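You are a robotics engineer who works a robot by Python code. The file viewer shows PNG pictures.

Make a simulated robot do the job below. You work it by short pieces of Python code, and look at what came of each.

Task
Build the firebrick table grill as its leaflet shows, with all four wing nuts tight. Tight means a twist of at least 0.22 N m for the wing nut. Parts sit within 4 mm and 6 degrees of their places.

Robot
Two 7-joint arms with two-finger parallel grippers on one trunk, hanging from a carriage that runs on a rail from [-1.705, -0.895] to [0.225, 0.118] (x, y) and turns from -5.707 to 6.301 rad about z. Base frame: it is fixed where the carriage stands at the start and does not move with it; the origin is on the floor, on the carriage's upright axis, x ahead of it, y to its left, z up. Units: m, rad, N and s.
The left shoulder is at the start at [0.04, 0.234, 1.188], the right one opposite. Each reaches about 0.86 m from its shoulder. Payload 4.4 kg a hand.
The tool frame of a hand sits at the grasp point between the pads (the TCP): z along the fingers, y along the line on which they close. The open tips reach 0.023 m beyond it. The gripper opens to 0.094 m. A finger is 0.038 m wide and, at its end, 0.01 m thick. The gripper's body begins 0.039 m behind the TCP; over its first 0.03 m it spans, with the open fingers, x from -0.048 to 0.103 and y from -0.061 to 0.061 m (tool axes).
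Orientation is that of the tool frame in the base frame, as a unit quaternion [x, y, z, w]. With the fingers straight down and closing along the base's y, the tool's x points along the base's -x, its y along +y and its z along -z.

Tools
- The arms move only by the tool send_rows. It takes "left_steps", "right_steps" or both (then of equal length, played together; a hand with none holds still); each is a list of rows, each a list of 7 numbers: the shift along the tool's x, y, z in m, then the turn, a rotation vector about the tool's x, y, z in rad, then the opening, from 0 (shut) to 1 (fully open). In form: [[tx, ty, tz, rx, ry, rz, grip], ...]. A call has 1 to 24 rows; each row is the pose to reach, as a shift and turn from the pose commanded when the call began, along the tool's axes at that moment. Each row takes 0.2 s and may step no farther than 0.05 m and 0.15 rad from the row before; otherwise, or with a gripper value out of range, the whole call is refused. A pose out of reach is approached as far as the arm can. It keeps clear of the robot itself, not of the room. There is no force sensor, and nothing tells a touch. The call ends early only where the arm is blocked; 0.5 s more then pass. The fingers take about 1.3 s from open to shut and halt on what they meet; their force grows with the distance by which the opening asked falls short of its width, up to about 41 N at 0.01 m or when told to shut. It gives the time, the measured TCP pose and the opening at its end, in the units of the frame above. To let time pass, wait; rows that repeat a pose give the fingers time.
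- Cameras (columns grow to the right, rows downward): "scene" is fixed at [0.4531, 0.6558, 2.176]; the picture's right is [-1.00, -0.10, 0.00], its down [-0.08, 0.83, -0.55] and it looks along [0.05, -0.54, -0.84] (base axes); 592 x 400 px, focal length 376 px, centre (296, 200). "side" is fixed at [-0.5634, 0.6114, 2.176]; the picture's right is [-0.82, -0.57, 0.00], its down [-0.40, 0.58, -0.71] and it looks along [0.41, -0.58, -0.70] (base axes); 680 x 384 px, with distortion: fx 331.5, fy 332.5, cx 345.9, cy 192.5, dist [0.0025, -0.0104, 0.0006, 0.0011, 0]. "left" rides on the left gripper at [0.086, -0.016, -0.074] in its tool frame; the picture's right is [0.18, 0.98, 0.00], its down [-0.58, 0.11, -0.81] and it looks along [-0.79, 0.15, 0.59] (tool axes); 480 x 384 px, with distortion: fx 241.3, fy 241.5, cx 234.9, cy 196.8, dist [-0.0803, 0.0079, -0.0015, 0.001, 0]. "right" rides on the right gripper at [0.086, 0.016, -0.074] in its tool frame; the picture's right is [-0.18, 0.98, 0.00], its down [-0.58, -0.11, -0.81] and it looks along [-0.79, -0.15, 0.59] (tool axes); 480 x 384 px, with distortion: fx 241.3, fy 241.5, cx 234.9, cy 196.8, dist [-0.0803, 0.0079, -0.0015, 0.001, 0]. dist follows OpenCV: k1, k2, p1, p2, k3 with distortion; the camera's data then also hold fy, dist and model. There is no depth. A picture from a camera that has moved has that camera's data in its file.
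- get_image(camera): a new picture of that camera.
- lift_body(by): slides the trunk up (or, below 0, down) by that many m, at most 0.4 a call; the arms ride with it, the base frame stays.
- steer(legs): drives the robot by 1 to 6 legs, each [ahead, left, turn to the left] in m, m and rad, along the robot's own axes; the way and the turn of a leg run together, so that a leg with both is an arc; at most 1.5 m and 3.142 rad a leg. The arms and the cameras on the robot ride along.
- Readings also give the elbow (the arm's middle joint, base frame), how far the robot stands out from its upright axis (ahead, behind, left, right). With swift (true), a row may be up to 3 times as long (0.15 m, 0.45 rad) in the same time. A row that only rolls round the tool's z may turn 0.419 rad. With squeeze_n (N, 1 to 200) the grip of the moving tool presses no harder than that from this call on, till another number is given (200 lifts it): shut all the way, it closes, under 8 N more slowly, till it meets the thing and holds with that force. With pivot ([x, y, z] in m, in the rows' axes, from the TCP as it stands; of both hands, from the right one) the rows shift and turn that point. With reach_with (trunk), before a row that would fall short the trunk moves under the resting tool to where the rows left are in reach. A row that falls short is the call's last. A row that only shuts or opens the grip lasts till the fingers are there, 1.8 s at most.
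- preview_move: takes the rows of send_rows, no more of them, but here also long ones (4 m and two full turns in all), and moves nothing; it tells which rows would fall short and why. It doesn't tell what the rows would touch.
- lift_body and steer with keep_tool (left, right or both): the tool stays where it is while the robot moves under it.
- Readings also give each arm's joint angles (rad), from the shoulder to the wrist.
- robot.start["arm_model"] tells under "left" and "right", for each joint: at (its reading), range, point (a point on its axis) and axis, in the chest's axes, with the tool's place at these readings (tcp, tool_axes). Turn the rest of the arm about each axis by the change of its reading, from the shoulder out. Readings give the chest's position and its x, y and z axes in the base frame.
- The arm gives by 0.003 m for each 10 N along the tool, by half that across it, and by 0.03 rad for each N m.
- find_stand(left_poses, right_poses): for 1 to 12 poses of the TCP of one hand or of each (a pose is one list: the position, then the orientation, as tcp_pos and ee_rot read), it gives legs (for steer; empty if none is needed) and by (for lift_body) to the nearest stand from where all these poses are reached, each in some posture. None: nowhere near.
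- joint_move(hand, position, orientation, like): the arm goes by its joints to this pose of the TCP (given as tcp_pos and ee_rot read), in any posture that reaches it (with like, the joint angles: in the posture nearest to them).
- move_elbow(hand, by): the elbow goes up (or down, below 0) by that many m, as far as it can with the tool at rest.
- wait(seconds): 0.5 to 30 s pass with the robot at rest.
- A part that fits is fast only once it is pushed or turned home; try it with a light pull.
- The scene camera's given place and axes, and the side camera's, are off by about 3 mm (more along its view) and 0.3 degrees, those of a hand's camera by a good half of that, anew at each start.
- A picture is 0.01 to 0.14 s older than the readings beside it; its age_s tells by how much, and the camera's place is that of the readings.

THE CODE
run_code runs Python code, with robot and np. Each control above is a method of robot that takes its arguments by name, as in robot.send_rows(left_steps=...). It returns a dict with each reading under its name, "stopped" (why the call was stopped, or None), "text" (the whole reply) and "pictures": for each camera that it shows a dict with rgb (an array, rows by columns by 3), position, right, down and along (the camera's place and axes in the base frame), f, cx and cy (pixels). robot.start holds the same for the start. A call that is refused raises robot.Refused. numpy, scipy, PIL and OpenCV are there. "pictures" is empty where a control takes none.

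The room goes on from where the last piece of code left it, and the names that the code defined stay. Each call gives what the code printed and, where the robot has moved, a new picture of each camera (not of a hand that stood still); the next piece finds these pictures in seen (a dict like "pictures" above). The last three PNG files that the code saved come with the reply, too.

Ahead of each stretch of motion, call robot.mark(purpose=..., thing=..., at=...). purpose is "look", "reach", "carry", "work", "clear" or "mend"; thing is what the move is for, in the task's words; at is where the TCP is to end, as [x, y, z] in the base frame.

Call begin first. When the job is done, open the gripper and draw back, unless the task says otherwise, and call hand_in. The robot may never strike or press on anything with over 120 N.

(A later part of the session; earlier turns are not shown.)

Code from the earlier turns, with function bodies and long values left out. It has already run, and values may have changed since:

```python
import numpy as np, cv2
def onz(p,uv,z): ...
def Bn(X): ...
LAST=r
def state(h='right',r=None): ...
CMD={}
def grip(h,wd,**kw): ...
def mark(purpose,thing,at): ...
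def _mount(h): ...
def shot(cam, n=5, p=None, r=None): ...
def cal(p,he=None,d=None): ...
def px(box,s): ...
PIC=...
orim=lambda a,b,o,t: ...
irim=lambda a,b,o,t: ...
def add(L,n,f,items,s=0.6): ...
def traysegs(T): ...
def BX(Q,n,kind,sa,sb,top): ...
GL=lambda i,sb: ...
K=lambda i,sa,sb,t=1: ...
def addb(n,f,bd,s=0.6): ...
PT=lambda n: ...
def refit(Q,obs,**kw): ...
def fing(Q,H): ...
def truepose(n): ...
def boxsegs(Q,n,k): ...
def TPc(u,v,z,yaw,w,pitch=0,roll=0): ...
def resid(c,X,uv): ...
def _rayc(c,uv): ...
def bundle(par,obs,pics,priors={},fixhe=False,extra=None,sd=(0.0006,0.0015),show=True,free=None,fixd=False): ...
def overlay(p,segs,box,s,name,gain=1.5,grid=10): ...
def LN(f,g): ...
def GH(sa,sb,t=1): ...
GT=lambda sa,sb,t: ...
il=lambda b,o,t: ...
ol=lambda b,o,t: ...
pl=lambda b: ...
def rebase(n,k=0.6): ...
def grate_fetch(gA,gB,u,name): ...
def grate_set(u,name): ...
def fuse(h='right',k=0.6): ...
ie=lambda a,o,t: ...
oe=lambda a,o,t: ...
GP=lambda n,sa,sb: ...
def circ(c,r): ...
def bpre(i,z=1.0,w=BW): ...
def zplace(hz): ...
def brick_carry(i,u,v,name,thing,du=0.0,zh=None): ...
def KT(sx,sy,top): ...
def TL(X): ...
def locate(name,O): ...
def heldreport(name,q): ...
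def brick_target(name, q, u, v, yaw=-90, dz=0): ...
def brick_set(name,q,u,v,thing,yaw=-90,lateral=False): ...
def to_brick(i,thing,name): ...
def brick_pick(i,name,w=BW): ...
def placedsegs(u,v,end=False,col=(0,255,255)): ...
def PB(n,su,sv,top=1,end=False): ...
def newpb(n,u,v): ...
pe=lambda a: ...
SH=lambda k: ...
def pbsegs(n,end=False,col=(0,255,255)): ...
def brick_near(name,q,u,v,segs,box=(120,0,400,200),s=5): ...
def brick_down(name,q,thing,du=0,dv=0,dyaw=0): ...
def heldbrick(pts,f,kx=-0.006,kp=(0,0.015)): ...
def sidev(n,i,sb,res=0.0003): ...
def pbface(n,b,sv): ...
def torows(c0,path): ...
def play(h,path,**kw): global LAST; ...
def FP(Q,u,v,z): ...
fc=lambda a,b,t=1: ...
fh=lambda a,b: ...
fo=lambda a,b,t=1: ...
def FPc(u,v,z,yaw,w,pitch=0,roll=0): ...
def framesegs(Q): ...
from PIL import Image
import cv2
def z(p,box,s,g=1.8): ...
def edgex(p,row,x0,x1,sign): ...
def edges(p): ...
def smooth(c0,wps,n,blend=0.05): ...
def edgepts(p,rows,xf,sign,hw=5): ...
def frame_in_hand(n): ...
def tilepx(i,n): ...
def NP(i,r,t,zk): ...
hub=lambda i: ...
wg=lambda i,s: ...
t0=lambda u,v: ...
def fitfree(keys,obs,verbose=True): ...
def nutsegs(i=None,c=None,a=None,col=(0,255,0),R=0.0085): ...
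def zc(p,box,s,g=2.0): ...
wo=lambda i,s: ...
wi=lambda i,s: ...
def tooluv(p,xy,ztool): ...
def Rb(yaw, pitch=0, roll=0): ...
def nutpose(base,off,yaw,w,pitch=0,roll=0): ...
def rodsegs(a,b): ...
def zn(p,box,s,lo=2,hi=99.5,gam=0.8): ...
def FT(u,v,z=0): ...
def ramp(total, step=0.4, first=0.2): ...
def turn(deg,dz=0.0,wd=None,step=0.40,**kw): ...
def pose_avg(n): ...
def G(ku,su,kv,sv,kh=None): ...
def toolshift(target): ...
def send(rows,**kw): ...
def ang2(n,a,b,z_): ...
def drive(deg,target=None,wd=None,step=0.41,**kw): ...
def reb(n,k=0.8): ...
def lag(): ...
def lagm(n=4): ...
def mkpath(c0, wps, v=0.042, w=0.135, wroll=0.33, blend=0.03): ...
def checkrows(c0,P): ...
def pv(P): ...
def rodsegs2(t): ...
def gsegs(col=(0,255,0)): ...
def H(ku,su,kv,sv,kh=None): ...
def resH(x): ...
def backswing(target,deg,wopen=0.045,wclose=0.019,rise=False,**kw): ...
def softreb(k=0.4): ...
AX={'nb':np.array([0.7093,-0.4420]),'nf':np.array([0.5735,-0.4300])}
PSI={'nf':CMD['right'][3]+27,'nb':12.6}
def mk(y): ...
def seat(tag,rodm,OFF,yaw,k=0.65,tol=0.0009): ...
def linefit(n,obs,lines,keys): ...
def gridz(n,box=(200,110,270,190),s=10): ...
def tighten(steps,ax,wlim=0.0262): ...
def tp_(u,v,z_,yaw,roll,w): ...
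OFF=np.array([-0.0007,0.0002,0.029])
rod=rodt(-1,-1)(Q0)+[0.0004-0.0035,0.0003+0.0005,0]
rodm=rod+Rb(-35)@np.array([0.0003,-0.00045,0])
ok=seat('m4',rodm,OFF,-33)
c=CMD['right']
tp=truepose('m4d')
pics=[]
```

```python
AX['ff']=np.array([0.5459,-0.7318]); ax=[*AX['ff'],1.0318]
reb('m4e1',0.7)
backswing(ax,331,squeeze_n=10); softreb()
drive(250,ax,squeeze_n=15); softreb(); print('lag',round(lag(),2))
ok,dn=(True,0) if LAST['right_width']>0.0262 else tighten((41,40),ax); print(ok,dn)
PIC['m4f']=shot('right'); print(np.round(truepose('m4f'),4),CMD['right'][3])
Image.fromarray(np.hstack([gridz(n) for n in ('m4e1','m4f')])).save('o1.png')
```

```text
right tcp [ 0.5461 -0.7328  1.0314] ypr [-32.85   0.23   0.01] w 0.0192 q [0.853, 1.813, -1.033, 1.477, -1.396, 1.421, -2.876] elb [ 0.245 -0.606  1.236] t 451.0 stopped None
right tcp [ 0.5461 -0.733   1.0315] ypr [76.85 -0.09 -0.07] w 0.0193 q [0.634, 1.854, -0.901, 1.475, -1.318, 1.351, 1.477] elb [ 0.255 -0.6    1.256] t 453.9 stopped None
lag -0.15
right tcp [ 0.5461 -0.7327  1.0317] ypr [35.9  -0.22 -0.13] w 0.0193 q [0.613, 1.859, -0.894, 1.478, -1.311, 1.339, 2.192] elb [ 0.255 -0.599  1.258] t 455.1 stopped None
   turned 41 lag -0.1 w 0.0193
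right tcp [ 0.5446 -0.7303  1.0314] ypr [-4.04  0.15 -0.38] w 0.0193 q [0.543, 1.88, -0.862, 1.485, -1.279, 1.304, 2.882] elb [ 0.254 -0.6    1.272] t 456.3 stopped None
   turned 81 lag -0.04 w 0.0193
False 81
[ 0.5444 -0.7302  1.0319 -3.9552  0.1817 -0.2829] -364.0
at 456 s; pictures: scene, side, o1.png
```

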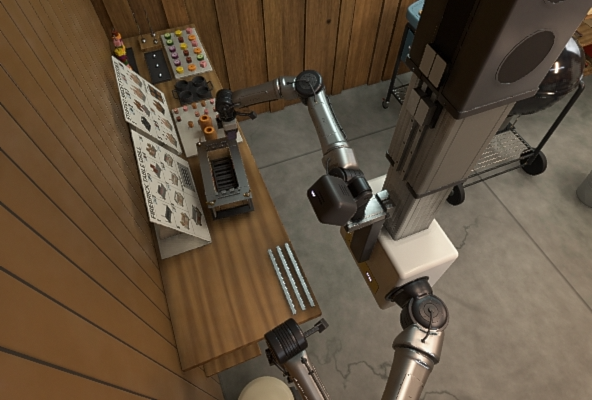

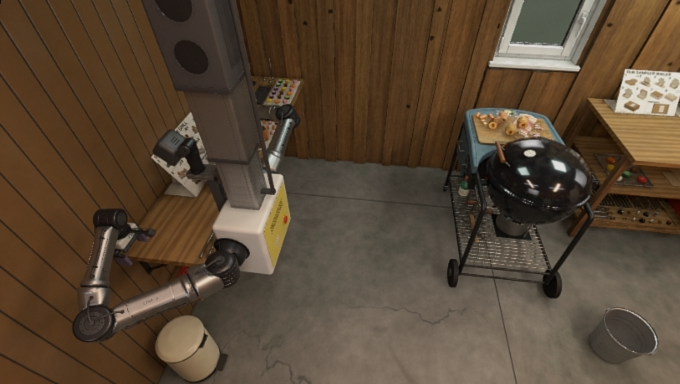

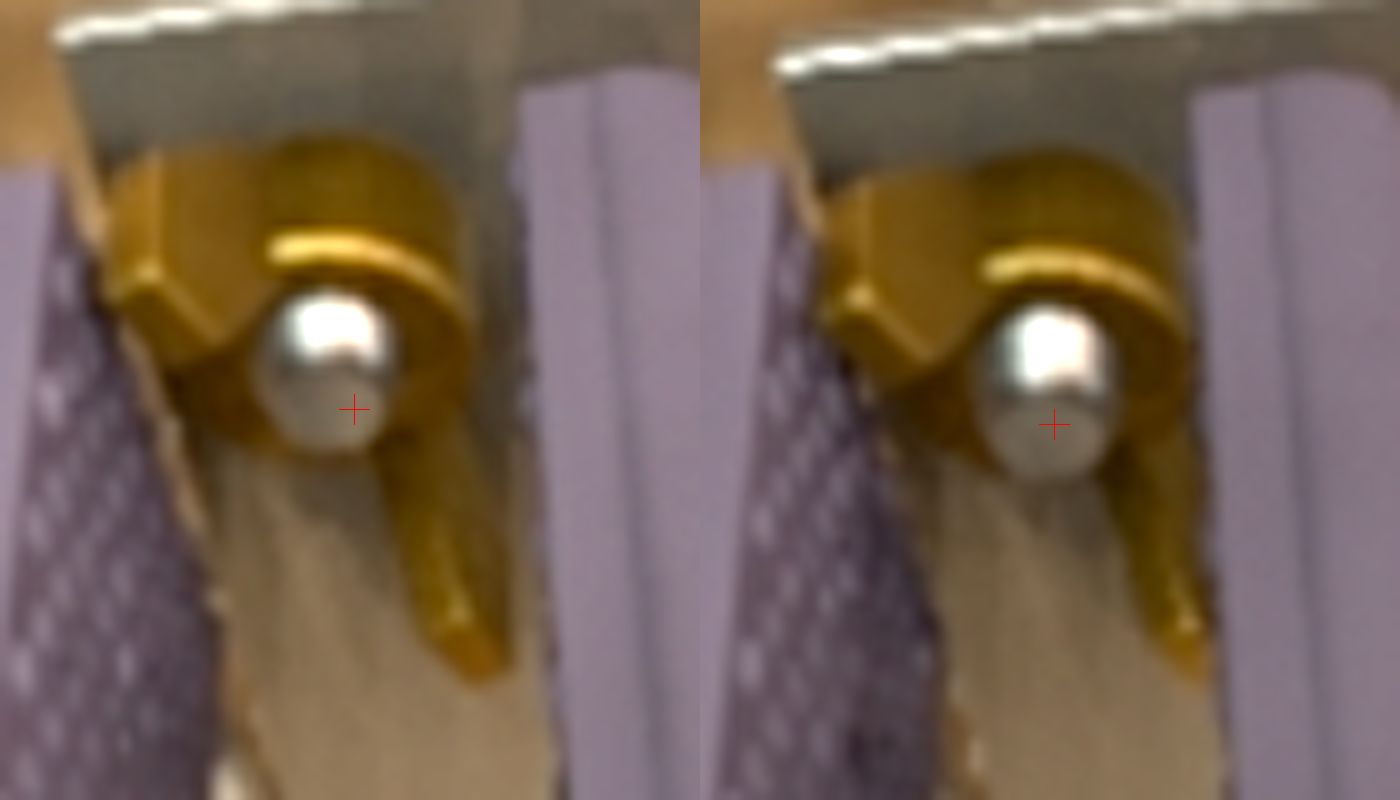

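```python
AX['ff']=np.array([0.5454,-0.7312]); ax=[*AX['ff'],1.0318]
reb('m4f',0.3)
backswing(ax,331); softreb()
ok,dn=tighten((60,35,30,26,26,26,26),ax); print(ok,dn)
PIC['m4g']=shot('right'); print(np.round(truepose('m4g'),4),CMD['right'][3])
Image.fromarray(np.hstack([gridz(n) for n in ('m4f','m4g')])).save('o1.png')
```

```text
right tcp [ 0.545  -0.7307  1.031 ] ypr [-32.74   0.12  -0.11] w 0.0183 q [0.829, 1.817, -1.018, 1.478, -1.391, 1.417, -2.876] elb [ 0.247 -0.604  1.238] t 463.3 stopped None
right tcp [ 0.5452 -0.7306  1.0319] ypr [-92.37   0.1    0.06] w 0.0207 q [0.785, 1.824, -0.979, 1.475, -1.377, 1.41, -1.84] elb [ 0.249 -0.601  1.24 ] t 465.3 stopped None
   turned 60 lag 0.63 w 0.0207
right tcp [ 0.5454 -0.7309  1.0322] ypr [-127.1     0.07    0.09] w 0.0235 q [0.796, 1.82, -0.99, 1.473, -1.381, 1.412, -1.232] elb [ 0.248 -0.603  1.243] t 466.8 stopped None
   turned 95 lag 0.9 w 0.0235
right tcp [ 0.5467 -0.7307  1.0332] ypr [-157.13    0.05   -0.15] w 0.0284 q [0.756, 1.824, -0.965, 1.471, -1.367, 1.403, -0.712] elb [ 0.25  -0.605  1.243] t 468.0 stopped None
   turned 125 lag 0.87 w 0.0284
True 125
[   0.5461   -0.7311    1.0326 -157.1218    0.0994   -0.1209] -158.0
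at 468 s; pictures: scene, right, side, o1.png
```

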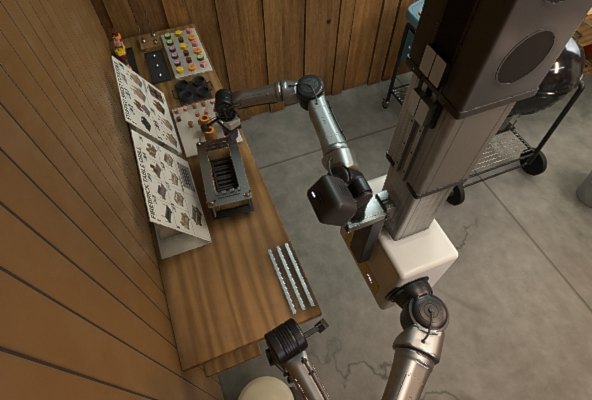

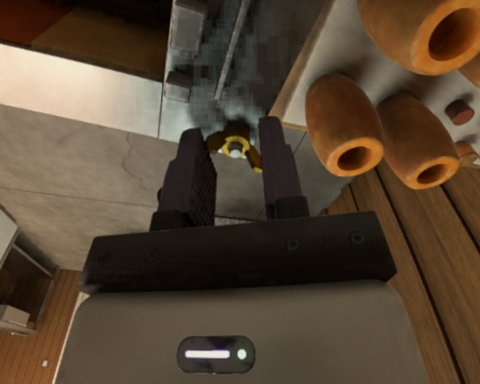

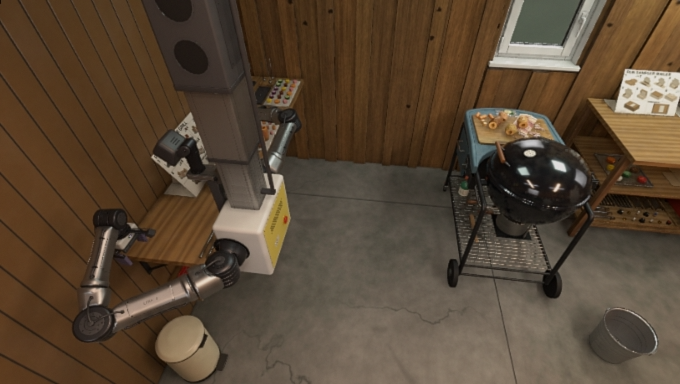

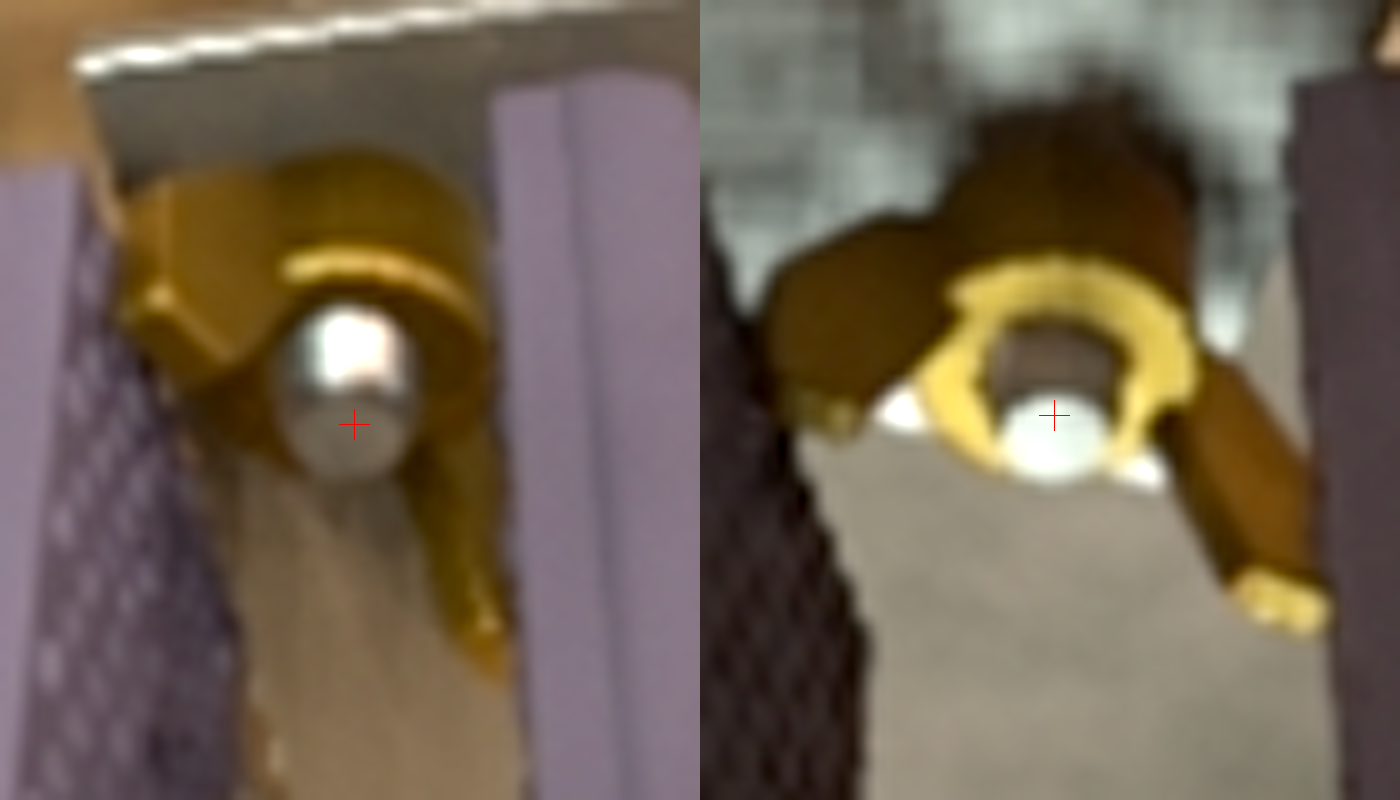

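```python
PSI['ff']=-158+47
mark('clear','wing nut',[*AX['ff'],1.06])
grip('right',0.042)
PIC['m4h']=shot('right'); print('lag after release',round(lag(),2)); reb('m4h',0.6); c=CMD['right'].copy()
AX['nb']=np.array([0.7093,-0.4428])
wps=[[c[0],c[1],1.06,c[3],0,0,0.042],[AX['nb'][0]-0.008,AX['nb'][1]-0.015,1.064,-20,0,0,0.042],[*AX['nb'],1.047,-15,0,0,0.042]]
P=mkpath(c,wps,wroll=0.146,w=0.146,blend=0.015); P[10:,6]=0.034; print(len(P),pv(P))
mark('reach','wing nut',[*AX['nb'],1.0318])
play('right',P); state()
PIC['m5']=shot('right'); print('true',np.round(truepose('m5'),4))
Image.fromarray(gridz('m5',(190,90,280,180),9)).save('o1.png')
overlay(PIC['m5'],gsegs(),(0,0,320,160),5,'o3.png',gain=1.8)
```

```text
right tcp [ 0.5465 -0.732   1.0333] ypr [-158.05    0.15    0.06] w 0.0423 q [0.756, 1.826, -0.965, 1.471, -1.367, 1.401, -0.698] elb [ 0.251 -0.605  1.24 ] t 469.3 stopped None
lag after release -0.05
19 every row is in reach
right tcp [ 0.7082 -0.4407  1.0444] ypr [-15.06   0.19  -0.37] w 0.0361 q [1.009, 1.216, -0.794, 1.859, -1.693, 1.854, -2.33] elb [ 0.423 -0.577  1.117] t 473.6 stopped None
true [  0.7073  -0.4407   1.0446 -15.0198   0.2358  -0.3509]
at 474 s; pictures: scene, right, side, o1.png, o3.png
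```

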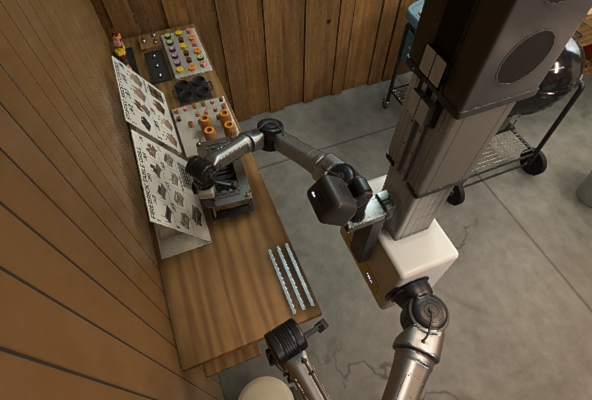

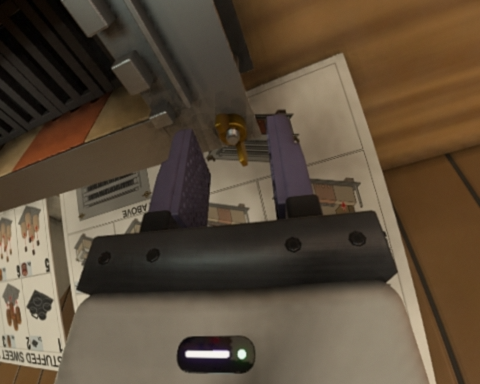

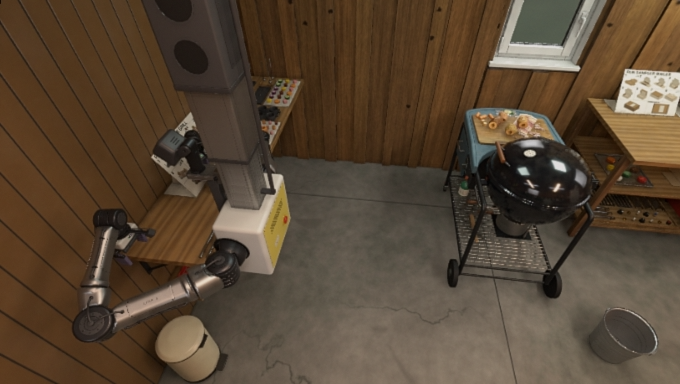

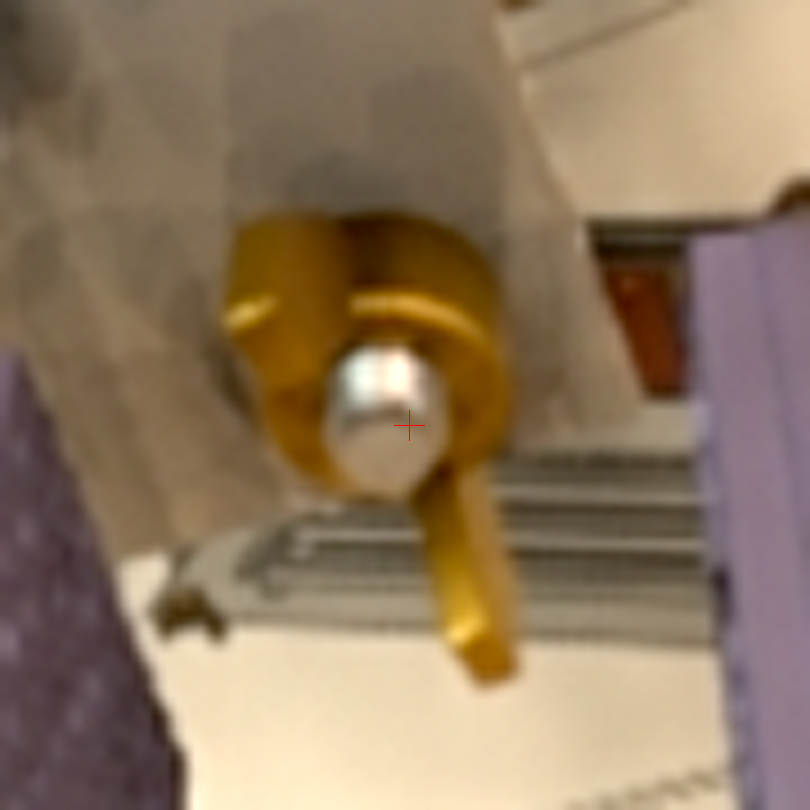

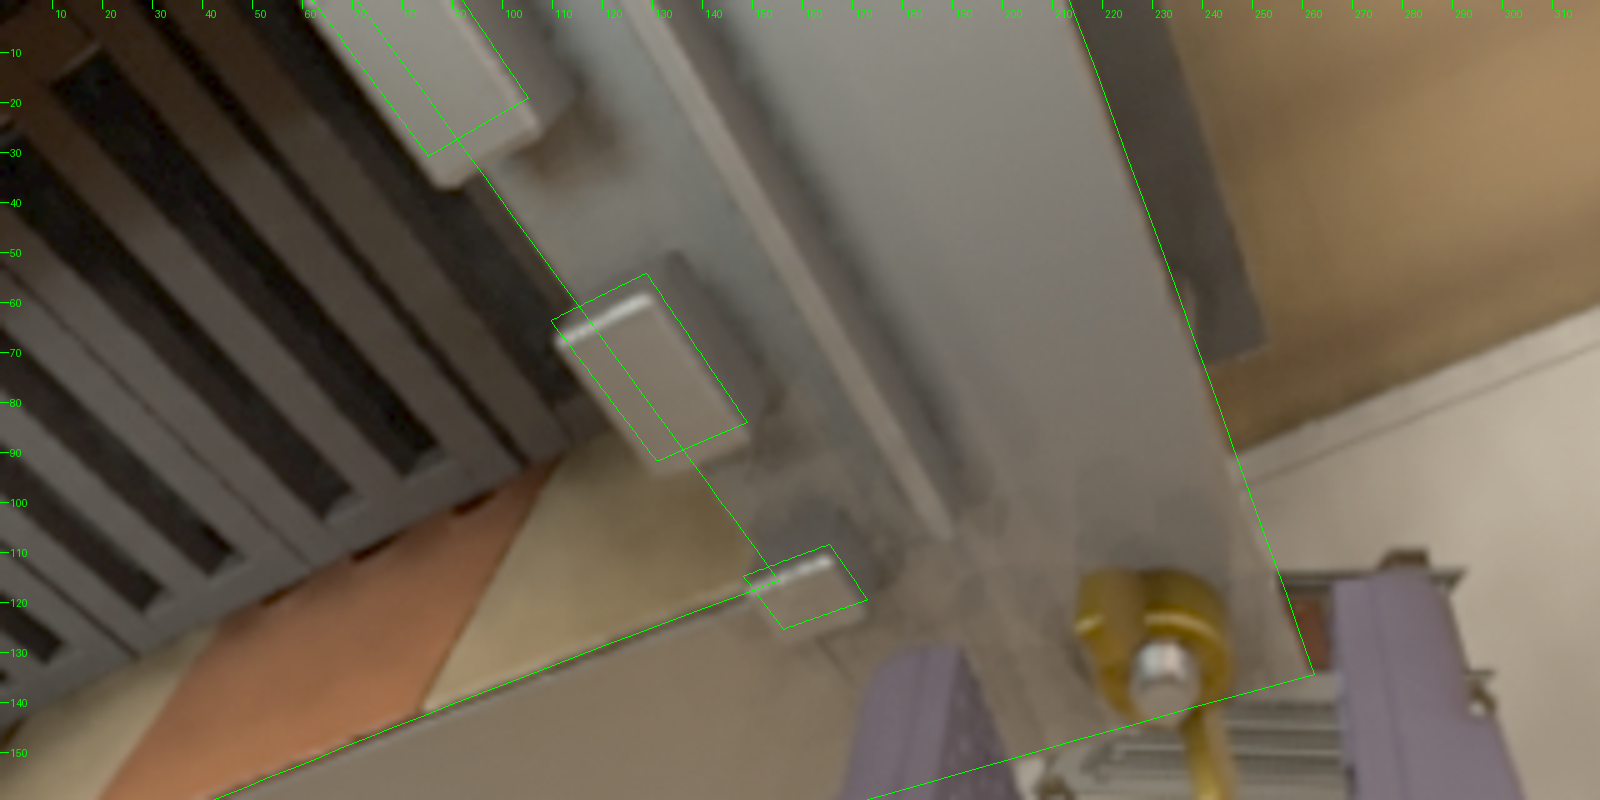

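```python
def engage(tag,xy,z_=1.0318,wd=0.019,k=0.7):
    X=Bn(onz(cal(PIC[tag]),np.array(xy),1.0107)); print('rod',np.round(X,4))
    reb(tag,k); c=CMD['right']; tgt=np.array([X[0],X[1],z_]); d=toolshift(tgt); g=c[6]/0.094
    send([[d[0],d[1],d[2]*0.55,0,0,0,g],[*d,0,0,0,g],[*d,0,0,0,wd/0.094]],squeeze_n=15); c[:3]=tgt; c[6]=wd; softreb(0.5)
    return tgt
ax=engage('m5',(232.3,140.3)); AX['nb']=ax[:2]
mark('work','wing nut',ax)
ok,dn=tighten((45,32,28,26,26,26,26),ax); print(ok,dn)
PIC['m5g']=shot('right'); print(np.round(truepose('m5g'),4),CMD['right'][3])
Image.fromarray(np.hstack([gridz(n) for n in ('m4g','m5g')])).save('o1.png')
```

```text
rod [ 0.7092 -0.4435  1.0107]
right tcp [ 0.7092 -0.4432  1.0325] ypr [-15.06   0.19  -0.37] w 0.0213 q [0.986, 1.218, -0.803, 1.85, -1.707, 1.826, -2.344] elb [ 0.421 -0.578  1.117] t 475.7 stopped None
right tcp [ 0.7089 -0.4444  1.0335] ypr [-59.02   0.03  -0.11] w 0.0293 q [0.967, 1.211, -0.775, 1.847, -1.712, 1.838, -1.58] elb [ 0.424 -0.577  1.111] t 477.1 stopped None
   turned 45 lag 0.98 w 0.0293
True 45
[  0.7089  -0.4443   1.0334 -58.9495   0.0886  -0.112 ] -60.0
at 477 s; pictures: scene, right, side, o1.png
```

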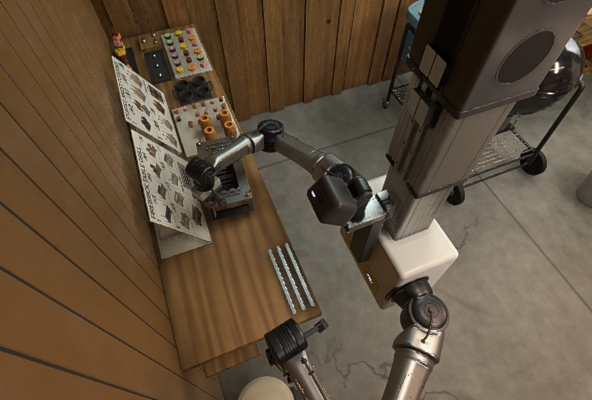

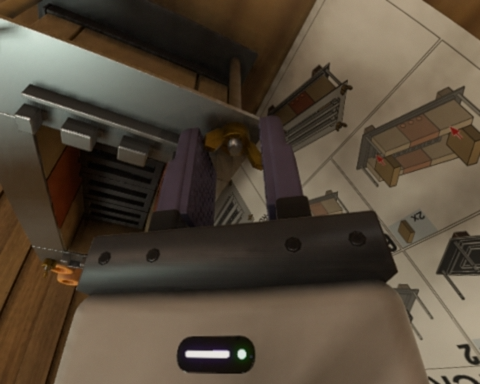

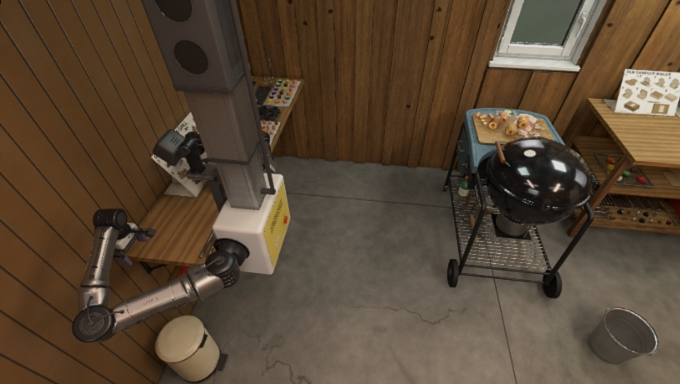

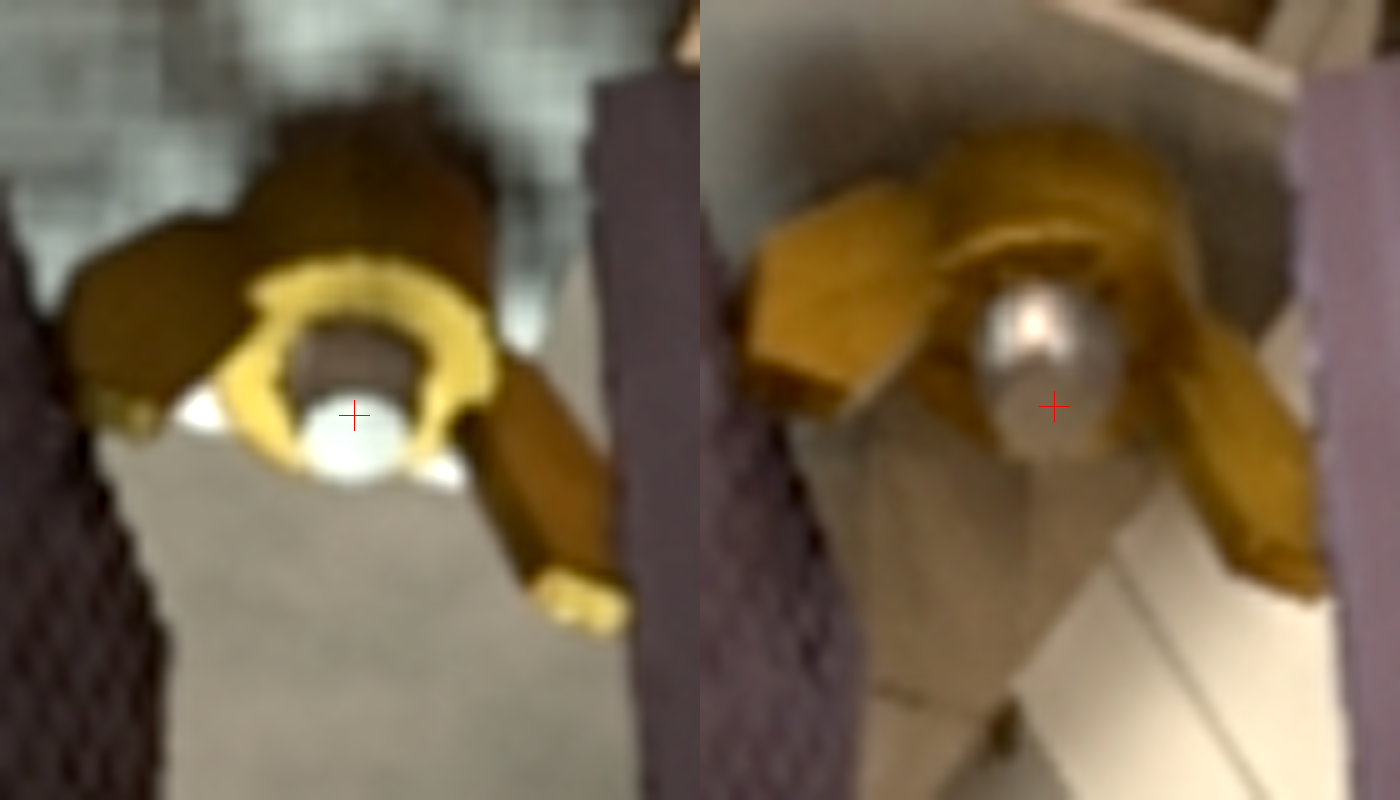

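```python
mark('clear','wing nut',[*AX['nb'],1.056])
grip('right',0.042)
PIC['m5h']=shot('right'); print('lag after release',round(lag(),2)); reb('m5h',0.6); c=CMD['right'].copy()
AX['nf']=np.array([0.5734,-0.4295])
wps=[[c[0],c[1],1.057,c[3],0,0,0.042],[AX['nf'][0]+0.012,AX['nf'][1],1.06,0,0,0,0.042],[*AX['nf'],1.047,4,0,0,0.042]]
P=mkpath(c,wps,wroll=0.146,w=0.146,blend=0.012); print(len(P),pv(P))
mark('reach','wing nut',[*AX['nf'],1.0318])
play('right',P); state()
PIC['m6']=shot('right'); print('true',np.round(truepose('m6'),4))
Image.fromarray(np.hstack([gridz('m5h',(190,100,280,190),9),gridz('m6',(190,90,280,180),9)])).save('o1.png')
```

```text
right tcp [ 0.7089 -0.4445  1.0336] ypr [-59.96   0.06  -0.22] w 0.0421 q [0.967, 1.211, -0.775, 1.845, -1.712, 1.838, -1.562] elb [ 0.424 -0.577  1.111] t 477.9 stopped None
lag after release 0.04
10 every row is in reach
right tcp [ 0.5741 -0.4311  1.0453] ypr [ 3.99  0.3  -0.2 ] w 0.0421 q [0.826, 1.63, -0.763, 2.29, -1.506, 1.592, -2.538] elb [ 0.297 -0.608  1.199] t 480.4 stopped None
true [ 0.5741 -0.4308  1.0459  4.0802  0.3112 -0.2495]
at 480 s; pictures: scene, right, side, o1.png
```

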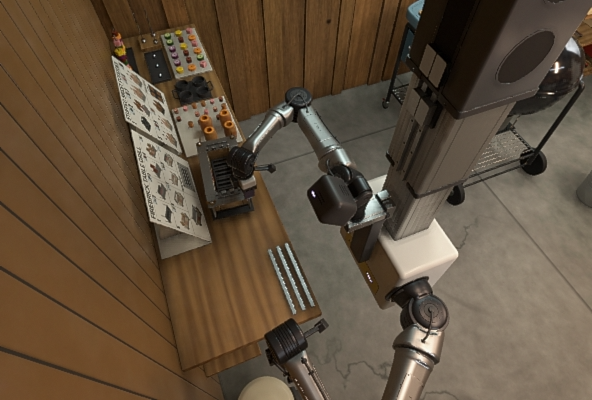

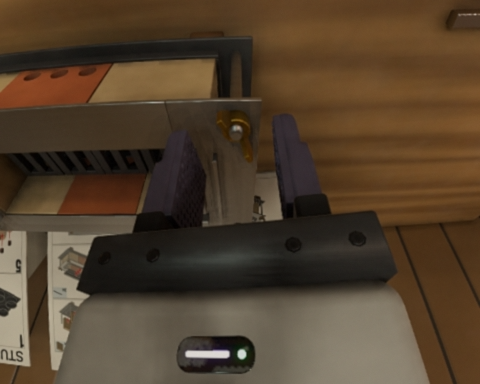

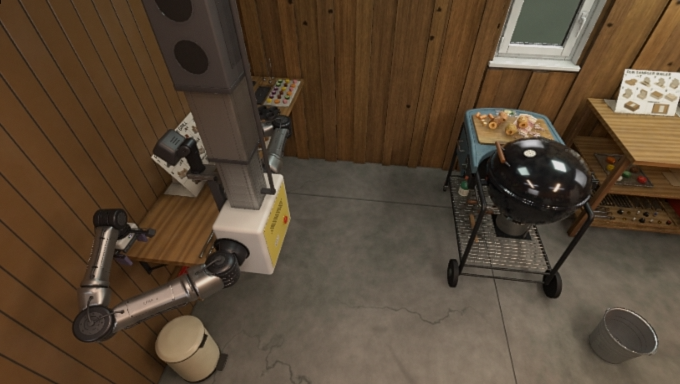

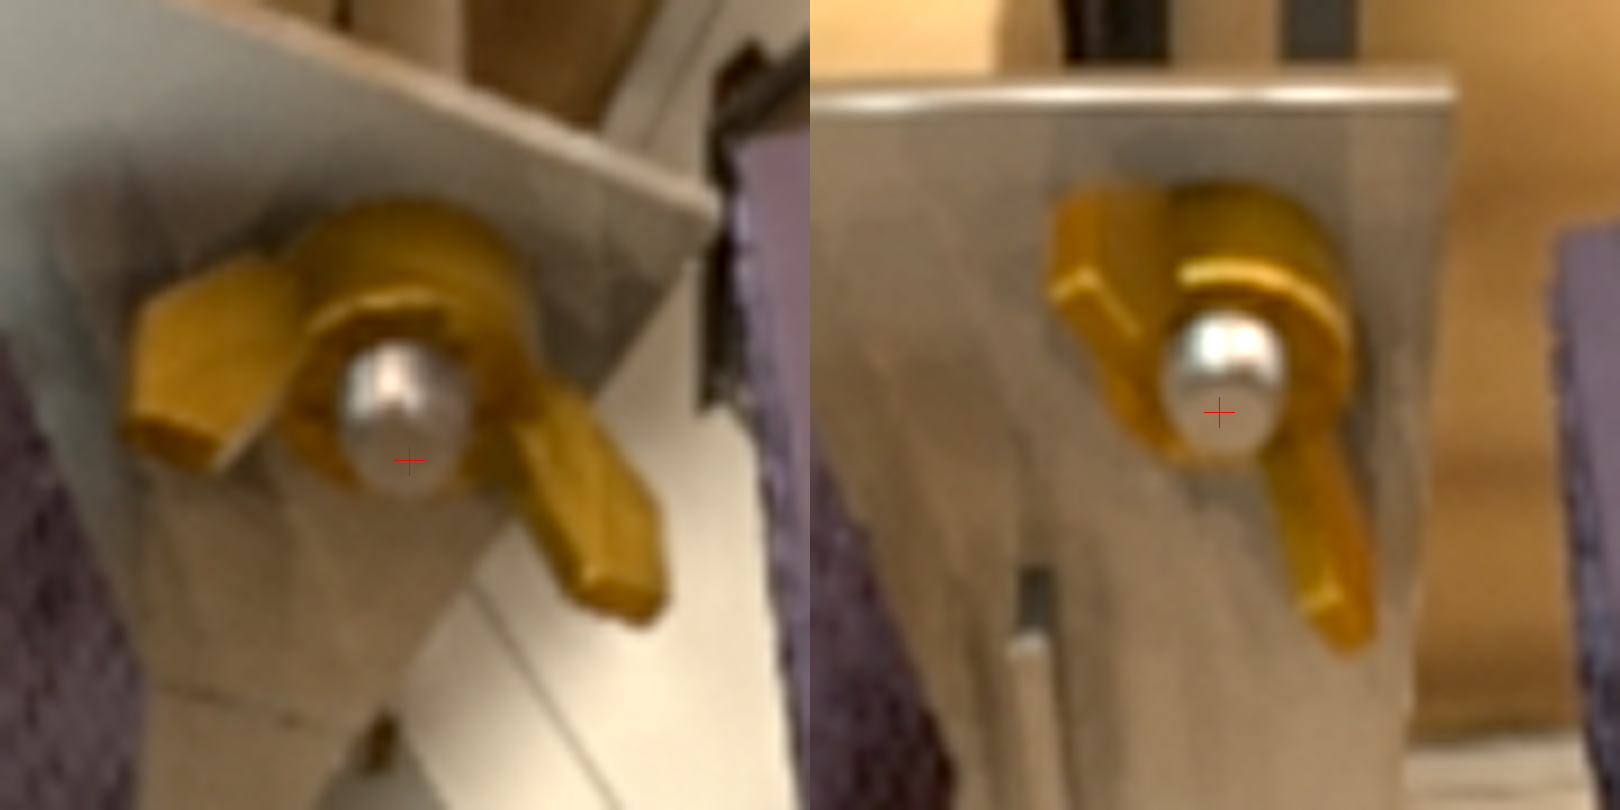

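```python
f=px((190,100),9); PSI['nb']=ang2('m5h',f(170,450),f(617,603),1.016)[0]; print('nb psi',PSI['nb'])
f=px((190,90),9); print('nf psi',ang2('m6',f(1097-810,315),f(1338-810,632),1.0165))
ax=engage('m6',f(1225-810,418)); AX['nf']=ax[:2]
mark('work','wing nut',ax)
ok,dn=tighten((105,35,30,26,26,26,26,26),ax); print(ok,dn)
PIC['m6g']=shot('right'); print(np.round(truepose('m6g'),4),CMD['right'][3])
Image.fromarray(np.hstack([gridz(n) for n in ('m5g','m6g')])).save('o1.png')
```

```text
nb psi -6.275625008783098
nf psi (np.float64(23.48672230110934), np.float64(0.030561454401181003), array([ 0.5754, -0.4305,  1.0165]))
rod [ 0.5749 -0.4306  1.0107]
right tcp [ 0.5739 -0.4319  1.0321] ypr [ 3.99  0.19 -0.17] w 0.0213 q [0.801, 1.628, -0.785, 2.29, -1.536, 1.557, -2.534] elb [ 0.301 -0.609  1.195] t 482.8 stopped None
right tcp [ 0.5738 -0.4304  1.0303] ypr [-101.02   -0.02   -0.16] w 0.0195 q [0.761, 1.625, -0.749, 2.285, -1.529, 1.553, -0.703] elb [ 0.3   -0.611  1.199] t 484.8 stopped None
   turned 105 lag -0.02 w 0.0195
right tcp [ 0.5754 -0.4301  1.0311] ypr [-135.99   -0.04   -0.25] w 0.0195 q [0.749, 1.621, -0.733, 2.285, -1.529, 1.56, -0.093] elb [ 0.305 -0.609  1.195] t 486.2 stopped None
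   turned 140 lag 0.01 w 0.0195
right tcp [ 0.5753 -0.43    1.0313] ypr [-165.35   -0.07    0.15] w 0.0212 q [0.75, 1.625, -0.719, 2.286, -1.524, 1.567, 0.421] elb [ 0.306 -0.607  1.192] t 487.2 stopped None
   turned 170 lag 0.65 w 0.0212
right tcp [ 0.5751 -0.4309  1.0328] ypr [168.86  -0.32   0.16] w 0.0233 q [0.742, 1.625, -0.71, 2.285, -1.525, 1.569, 0.867] elb [ 0.3   -0.611  1.194] t 488.1 stopped None
   turned 196 lag 0.86 w 0.0233
right tcp [ 0.5746 -0.4315  1.0321] ypr [142.66  -0.     0.  ] w 0.0266 q [0.731, 1.627, -0.702, 2.283, -1.518, 1.567, 1.323] elb [ 0.3   -0.613  1.192] t 489.3 stopped None
   turned 222 lag 0.66 w 0.0266
True 222
[  0.5753  -0.4316   1.0323 142.7509   0.0202   0.0054] -218.0
at 489 s; pictures: scene, right, side, o1.png
```

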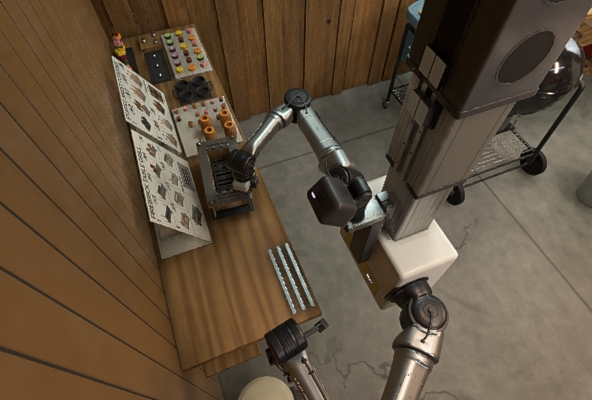

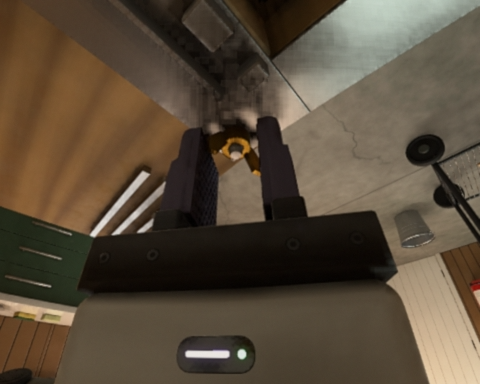

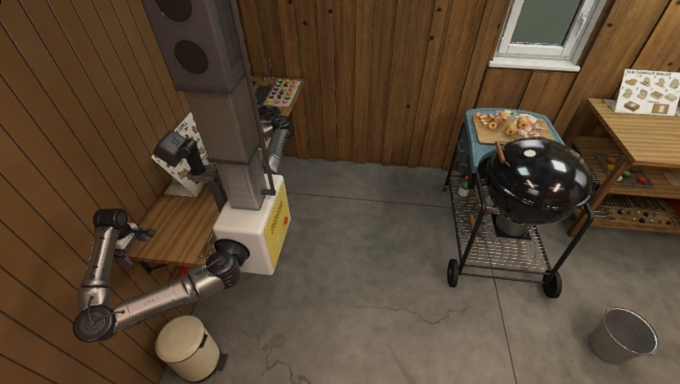

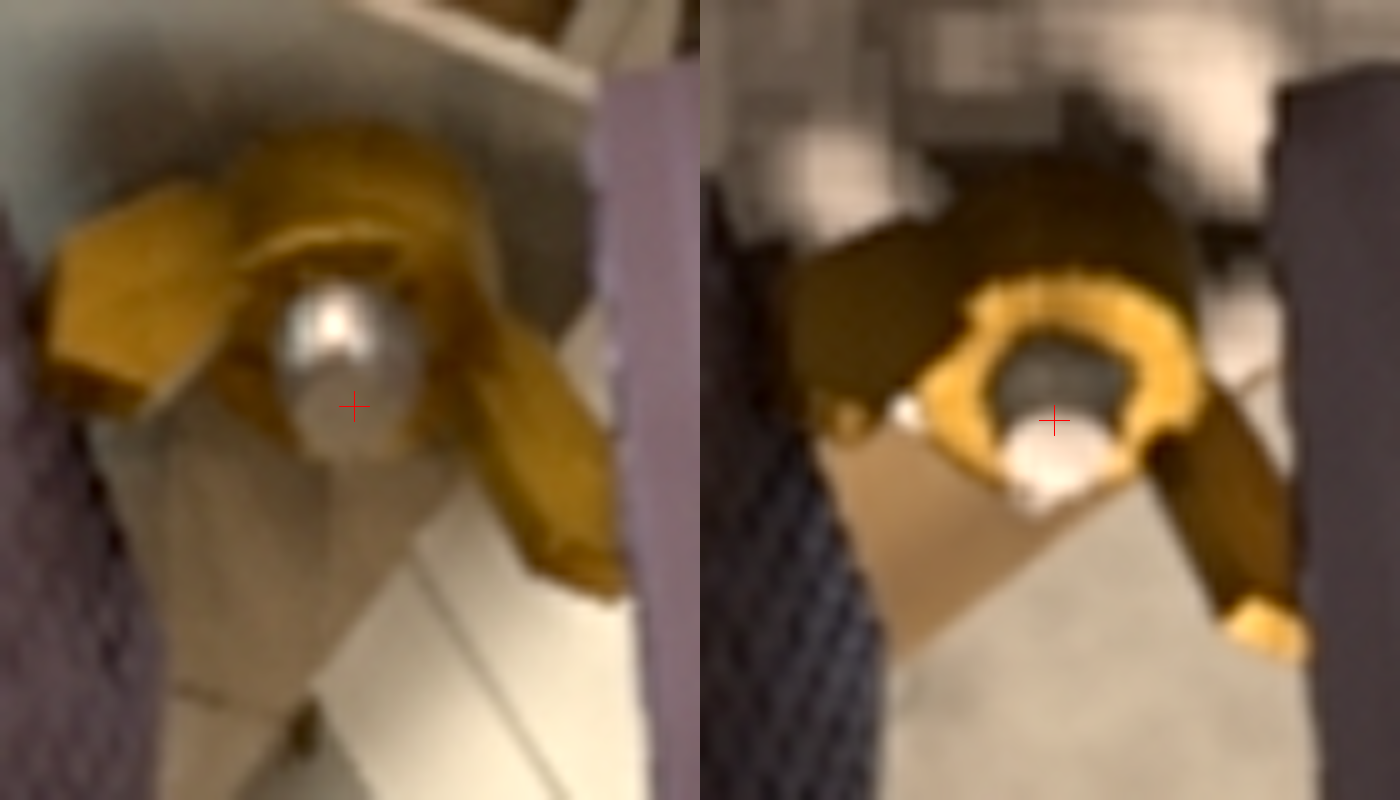

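```python
mark('clear','wing nut',[*AX['nf'],1.056])
grip('right',0.042)
PIC['m6h']=shot('right'); print('lag after release',round(lag(),2)); reb('m6h',0.6); c=CMD['right'].copy()
wps=[[c[0],c[1],1.057,c[3],0,0,0.042],[AX['nb'][0]-0.012,AX['nb'][1],1.06,-208,0,0,0.042],[*AX['nb'],1.047,-208,0,0,0.042]]
P=mkpath(c,wps,wroll=0.146,w=0.146,blend=0.012); print(len(P),pv(P))
mark('work','wing nut',[*AX['nb'],1.0318])
play('right',P); state()
PIC['m7']=shot('right'); print('true',np.round(truepose('m7'),4))
Image.fromarray(np.hstack([gridz('m6h',(190,100,280,190),9),gridz('m7',(190,90,280,180),9)])).save('o1.png')
```

```text
right tcp [ 0.5756 -0.4315  1.0325] ypr [142.09   0.11   0.01] w 0.0414 q [0.731, 1.623, -0.7, 2.283, -1.52, 1.571, 1.335] elb [ 0.303 -0.61   1.192] t 490.0 stopped None
lag after release 0.09
6 every row is in reach
right tcp [ 0.7111 -0.4426  1.0472] ypr [152.08  -0.     0.23] w 0.0414 q [1.018, 1.206, -0.784, 1.848, -1.691, 1.876, 1.031] elb [ 0.426 -0.577  1.116] t 491.6 stopped None
true [  0.7102  -0.442    1.047  152.1092  -0.0809   0.2152]
at 492 s; pictures: scene, right, side, o1.png
```

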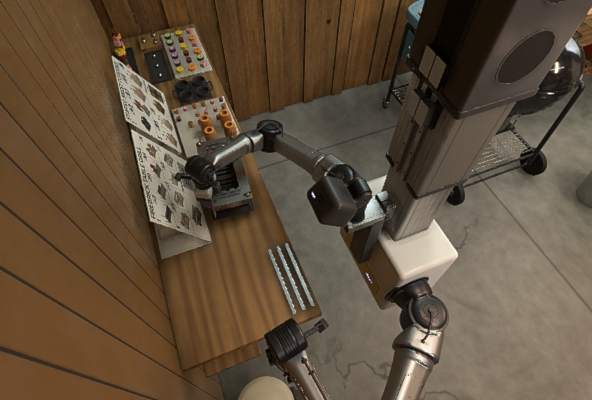

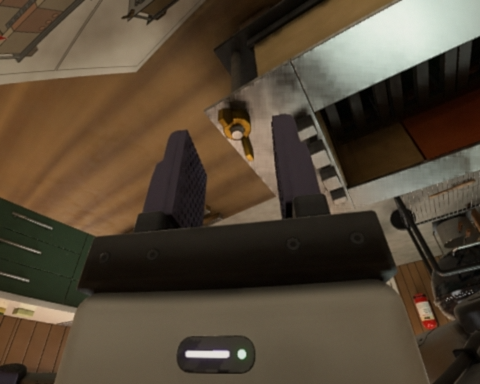

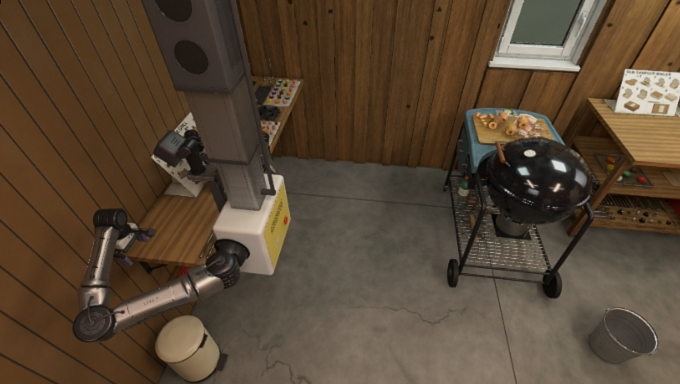

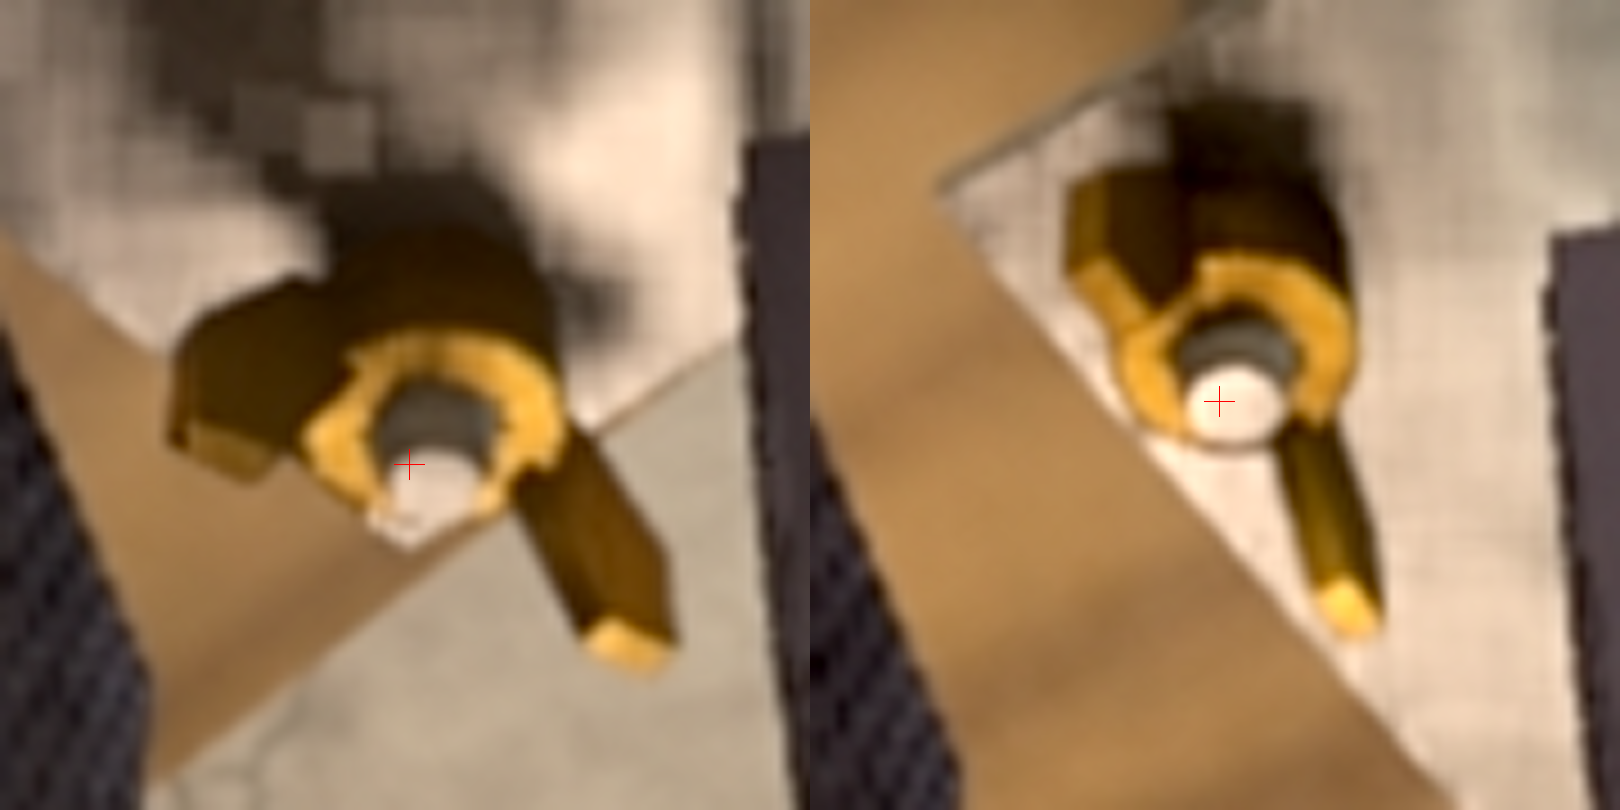

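```python
import inspect
from PIL import Image
im=gridz('m7',(190,90,280,190),9)
cv2.drawMarker(im,(425,403),(0,255,0),cv2.MARKER_CROSS,20,1)
Image.fromarray(im).save('a.png')
print(truepose('m7'), LAST['right_joints'] if 'right_joints' in LAST else LAST.keys())
X=Bn(onz(cal(PIC['m7']),np.array(px((190,90),9)(425,403)),1.0107)); print(X)
```

```text
[  0.7102  -0.442    1.047  152.1092  -0.0809   0.2152] dict_keys(['stopped', 'text', 'clock', 'left_tcp_pos', 'left_ee_rot', 'left_width', 'left_joint angles', 'left_elbow', 'right_tcp_pos', 'right_ee_rot', 'right_width', 'right_joint angles', 'right_elbow', "right joints allow a turn about the tool's z of", 'trunk travel left (down, up)', 'robot x, y, heading', 'stands out', 'chest position', 'chest axes', 'pictures'])
[ 0.7094 -0.4429  1.0107]
at 492 s; pictures: a.png
```

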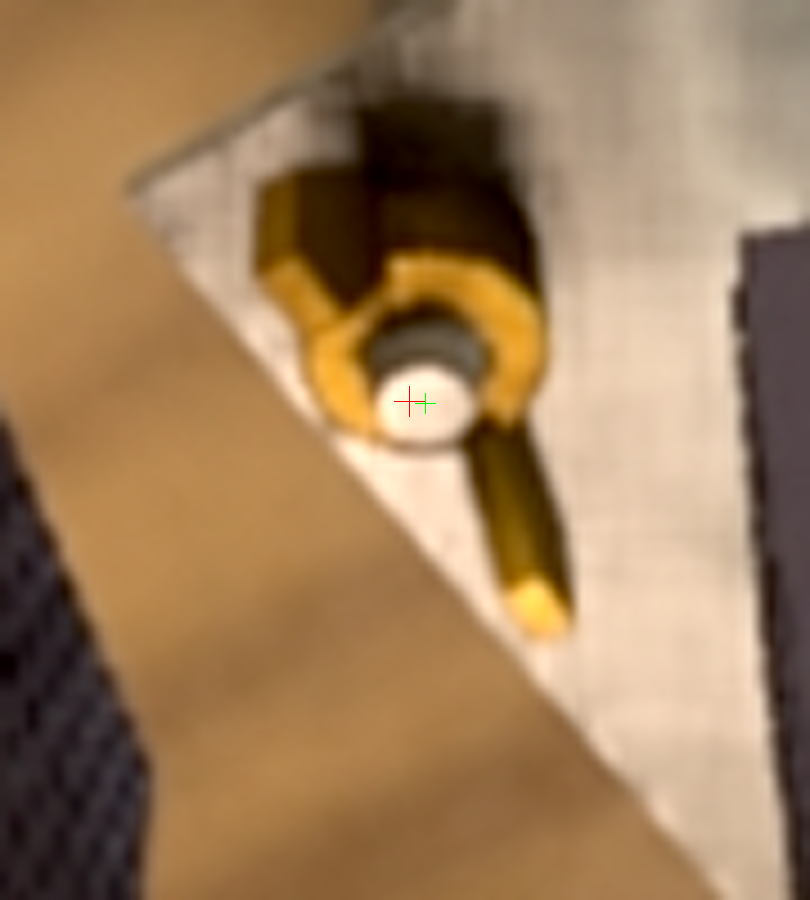

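```python
mark('work','wing nut',(0.7094,-0.4429,1.0318))
ax=engage('m7',px((190,90),9)(425,403))
print('w',LAST['right_width'],'lag',lag())
r=tighten((12,8,8),ax); print(r)
shot('right'); 
```

```text
rod [ 0.7094 -0.4429  1.0107]
right tcp [ 0.7082 -0.4435  1.0324] ypr [152.08  -0.12   0.23] w 0.0205 q [0.984, 1.216, -0.791, 1.854, -1.705, 1.838, 1.026] elb [ 0.422 -0.578  1.116] t 494.1 stopped None
w 0.0205 lag 0.07739267198098787
right tcp [ 0.7093 -0.4441  1.0305] ypr [140.02  -0.15   0.33] w 0.0212 q [0.979, 1.211, -0.784, 1.85, -1.71, 1.841, 1.234] elb [ 0.423 -0.577  1.109] t 495.2 stopped None
   turned 12 lag 0.02 w 0.0212
right tcp [ 0.7091 -0.4438  1.0305] ypr [132.72  -0.28   0.3 ] w 0.0232 q [0.976, 1.21, -0.78, 1.85, -1.71, 1.845, 1.363] elb [ 0.421 -0.576  1.11 ] t 496.3 stopped None
   turned 20 lag 0.72 w 0.0232
right tcp [ 0.7079 -0.4432  1.0306] ypr [124.87  -0.25   0.06] w 0.0247 q [0.97, 1.21, -0.773, 1.854, -1.71, 1.845, 1.501] elb [ 0.421 -0.577  1.109] t 497.7 stopped None
   turned 28 lag 0.87 w 0.0247
(False, 28)
at 498 s; pictures: scene, right, side
```

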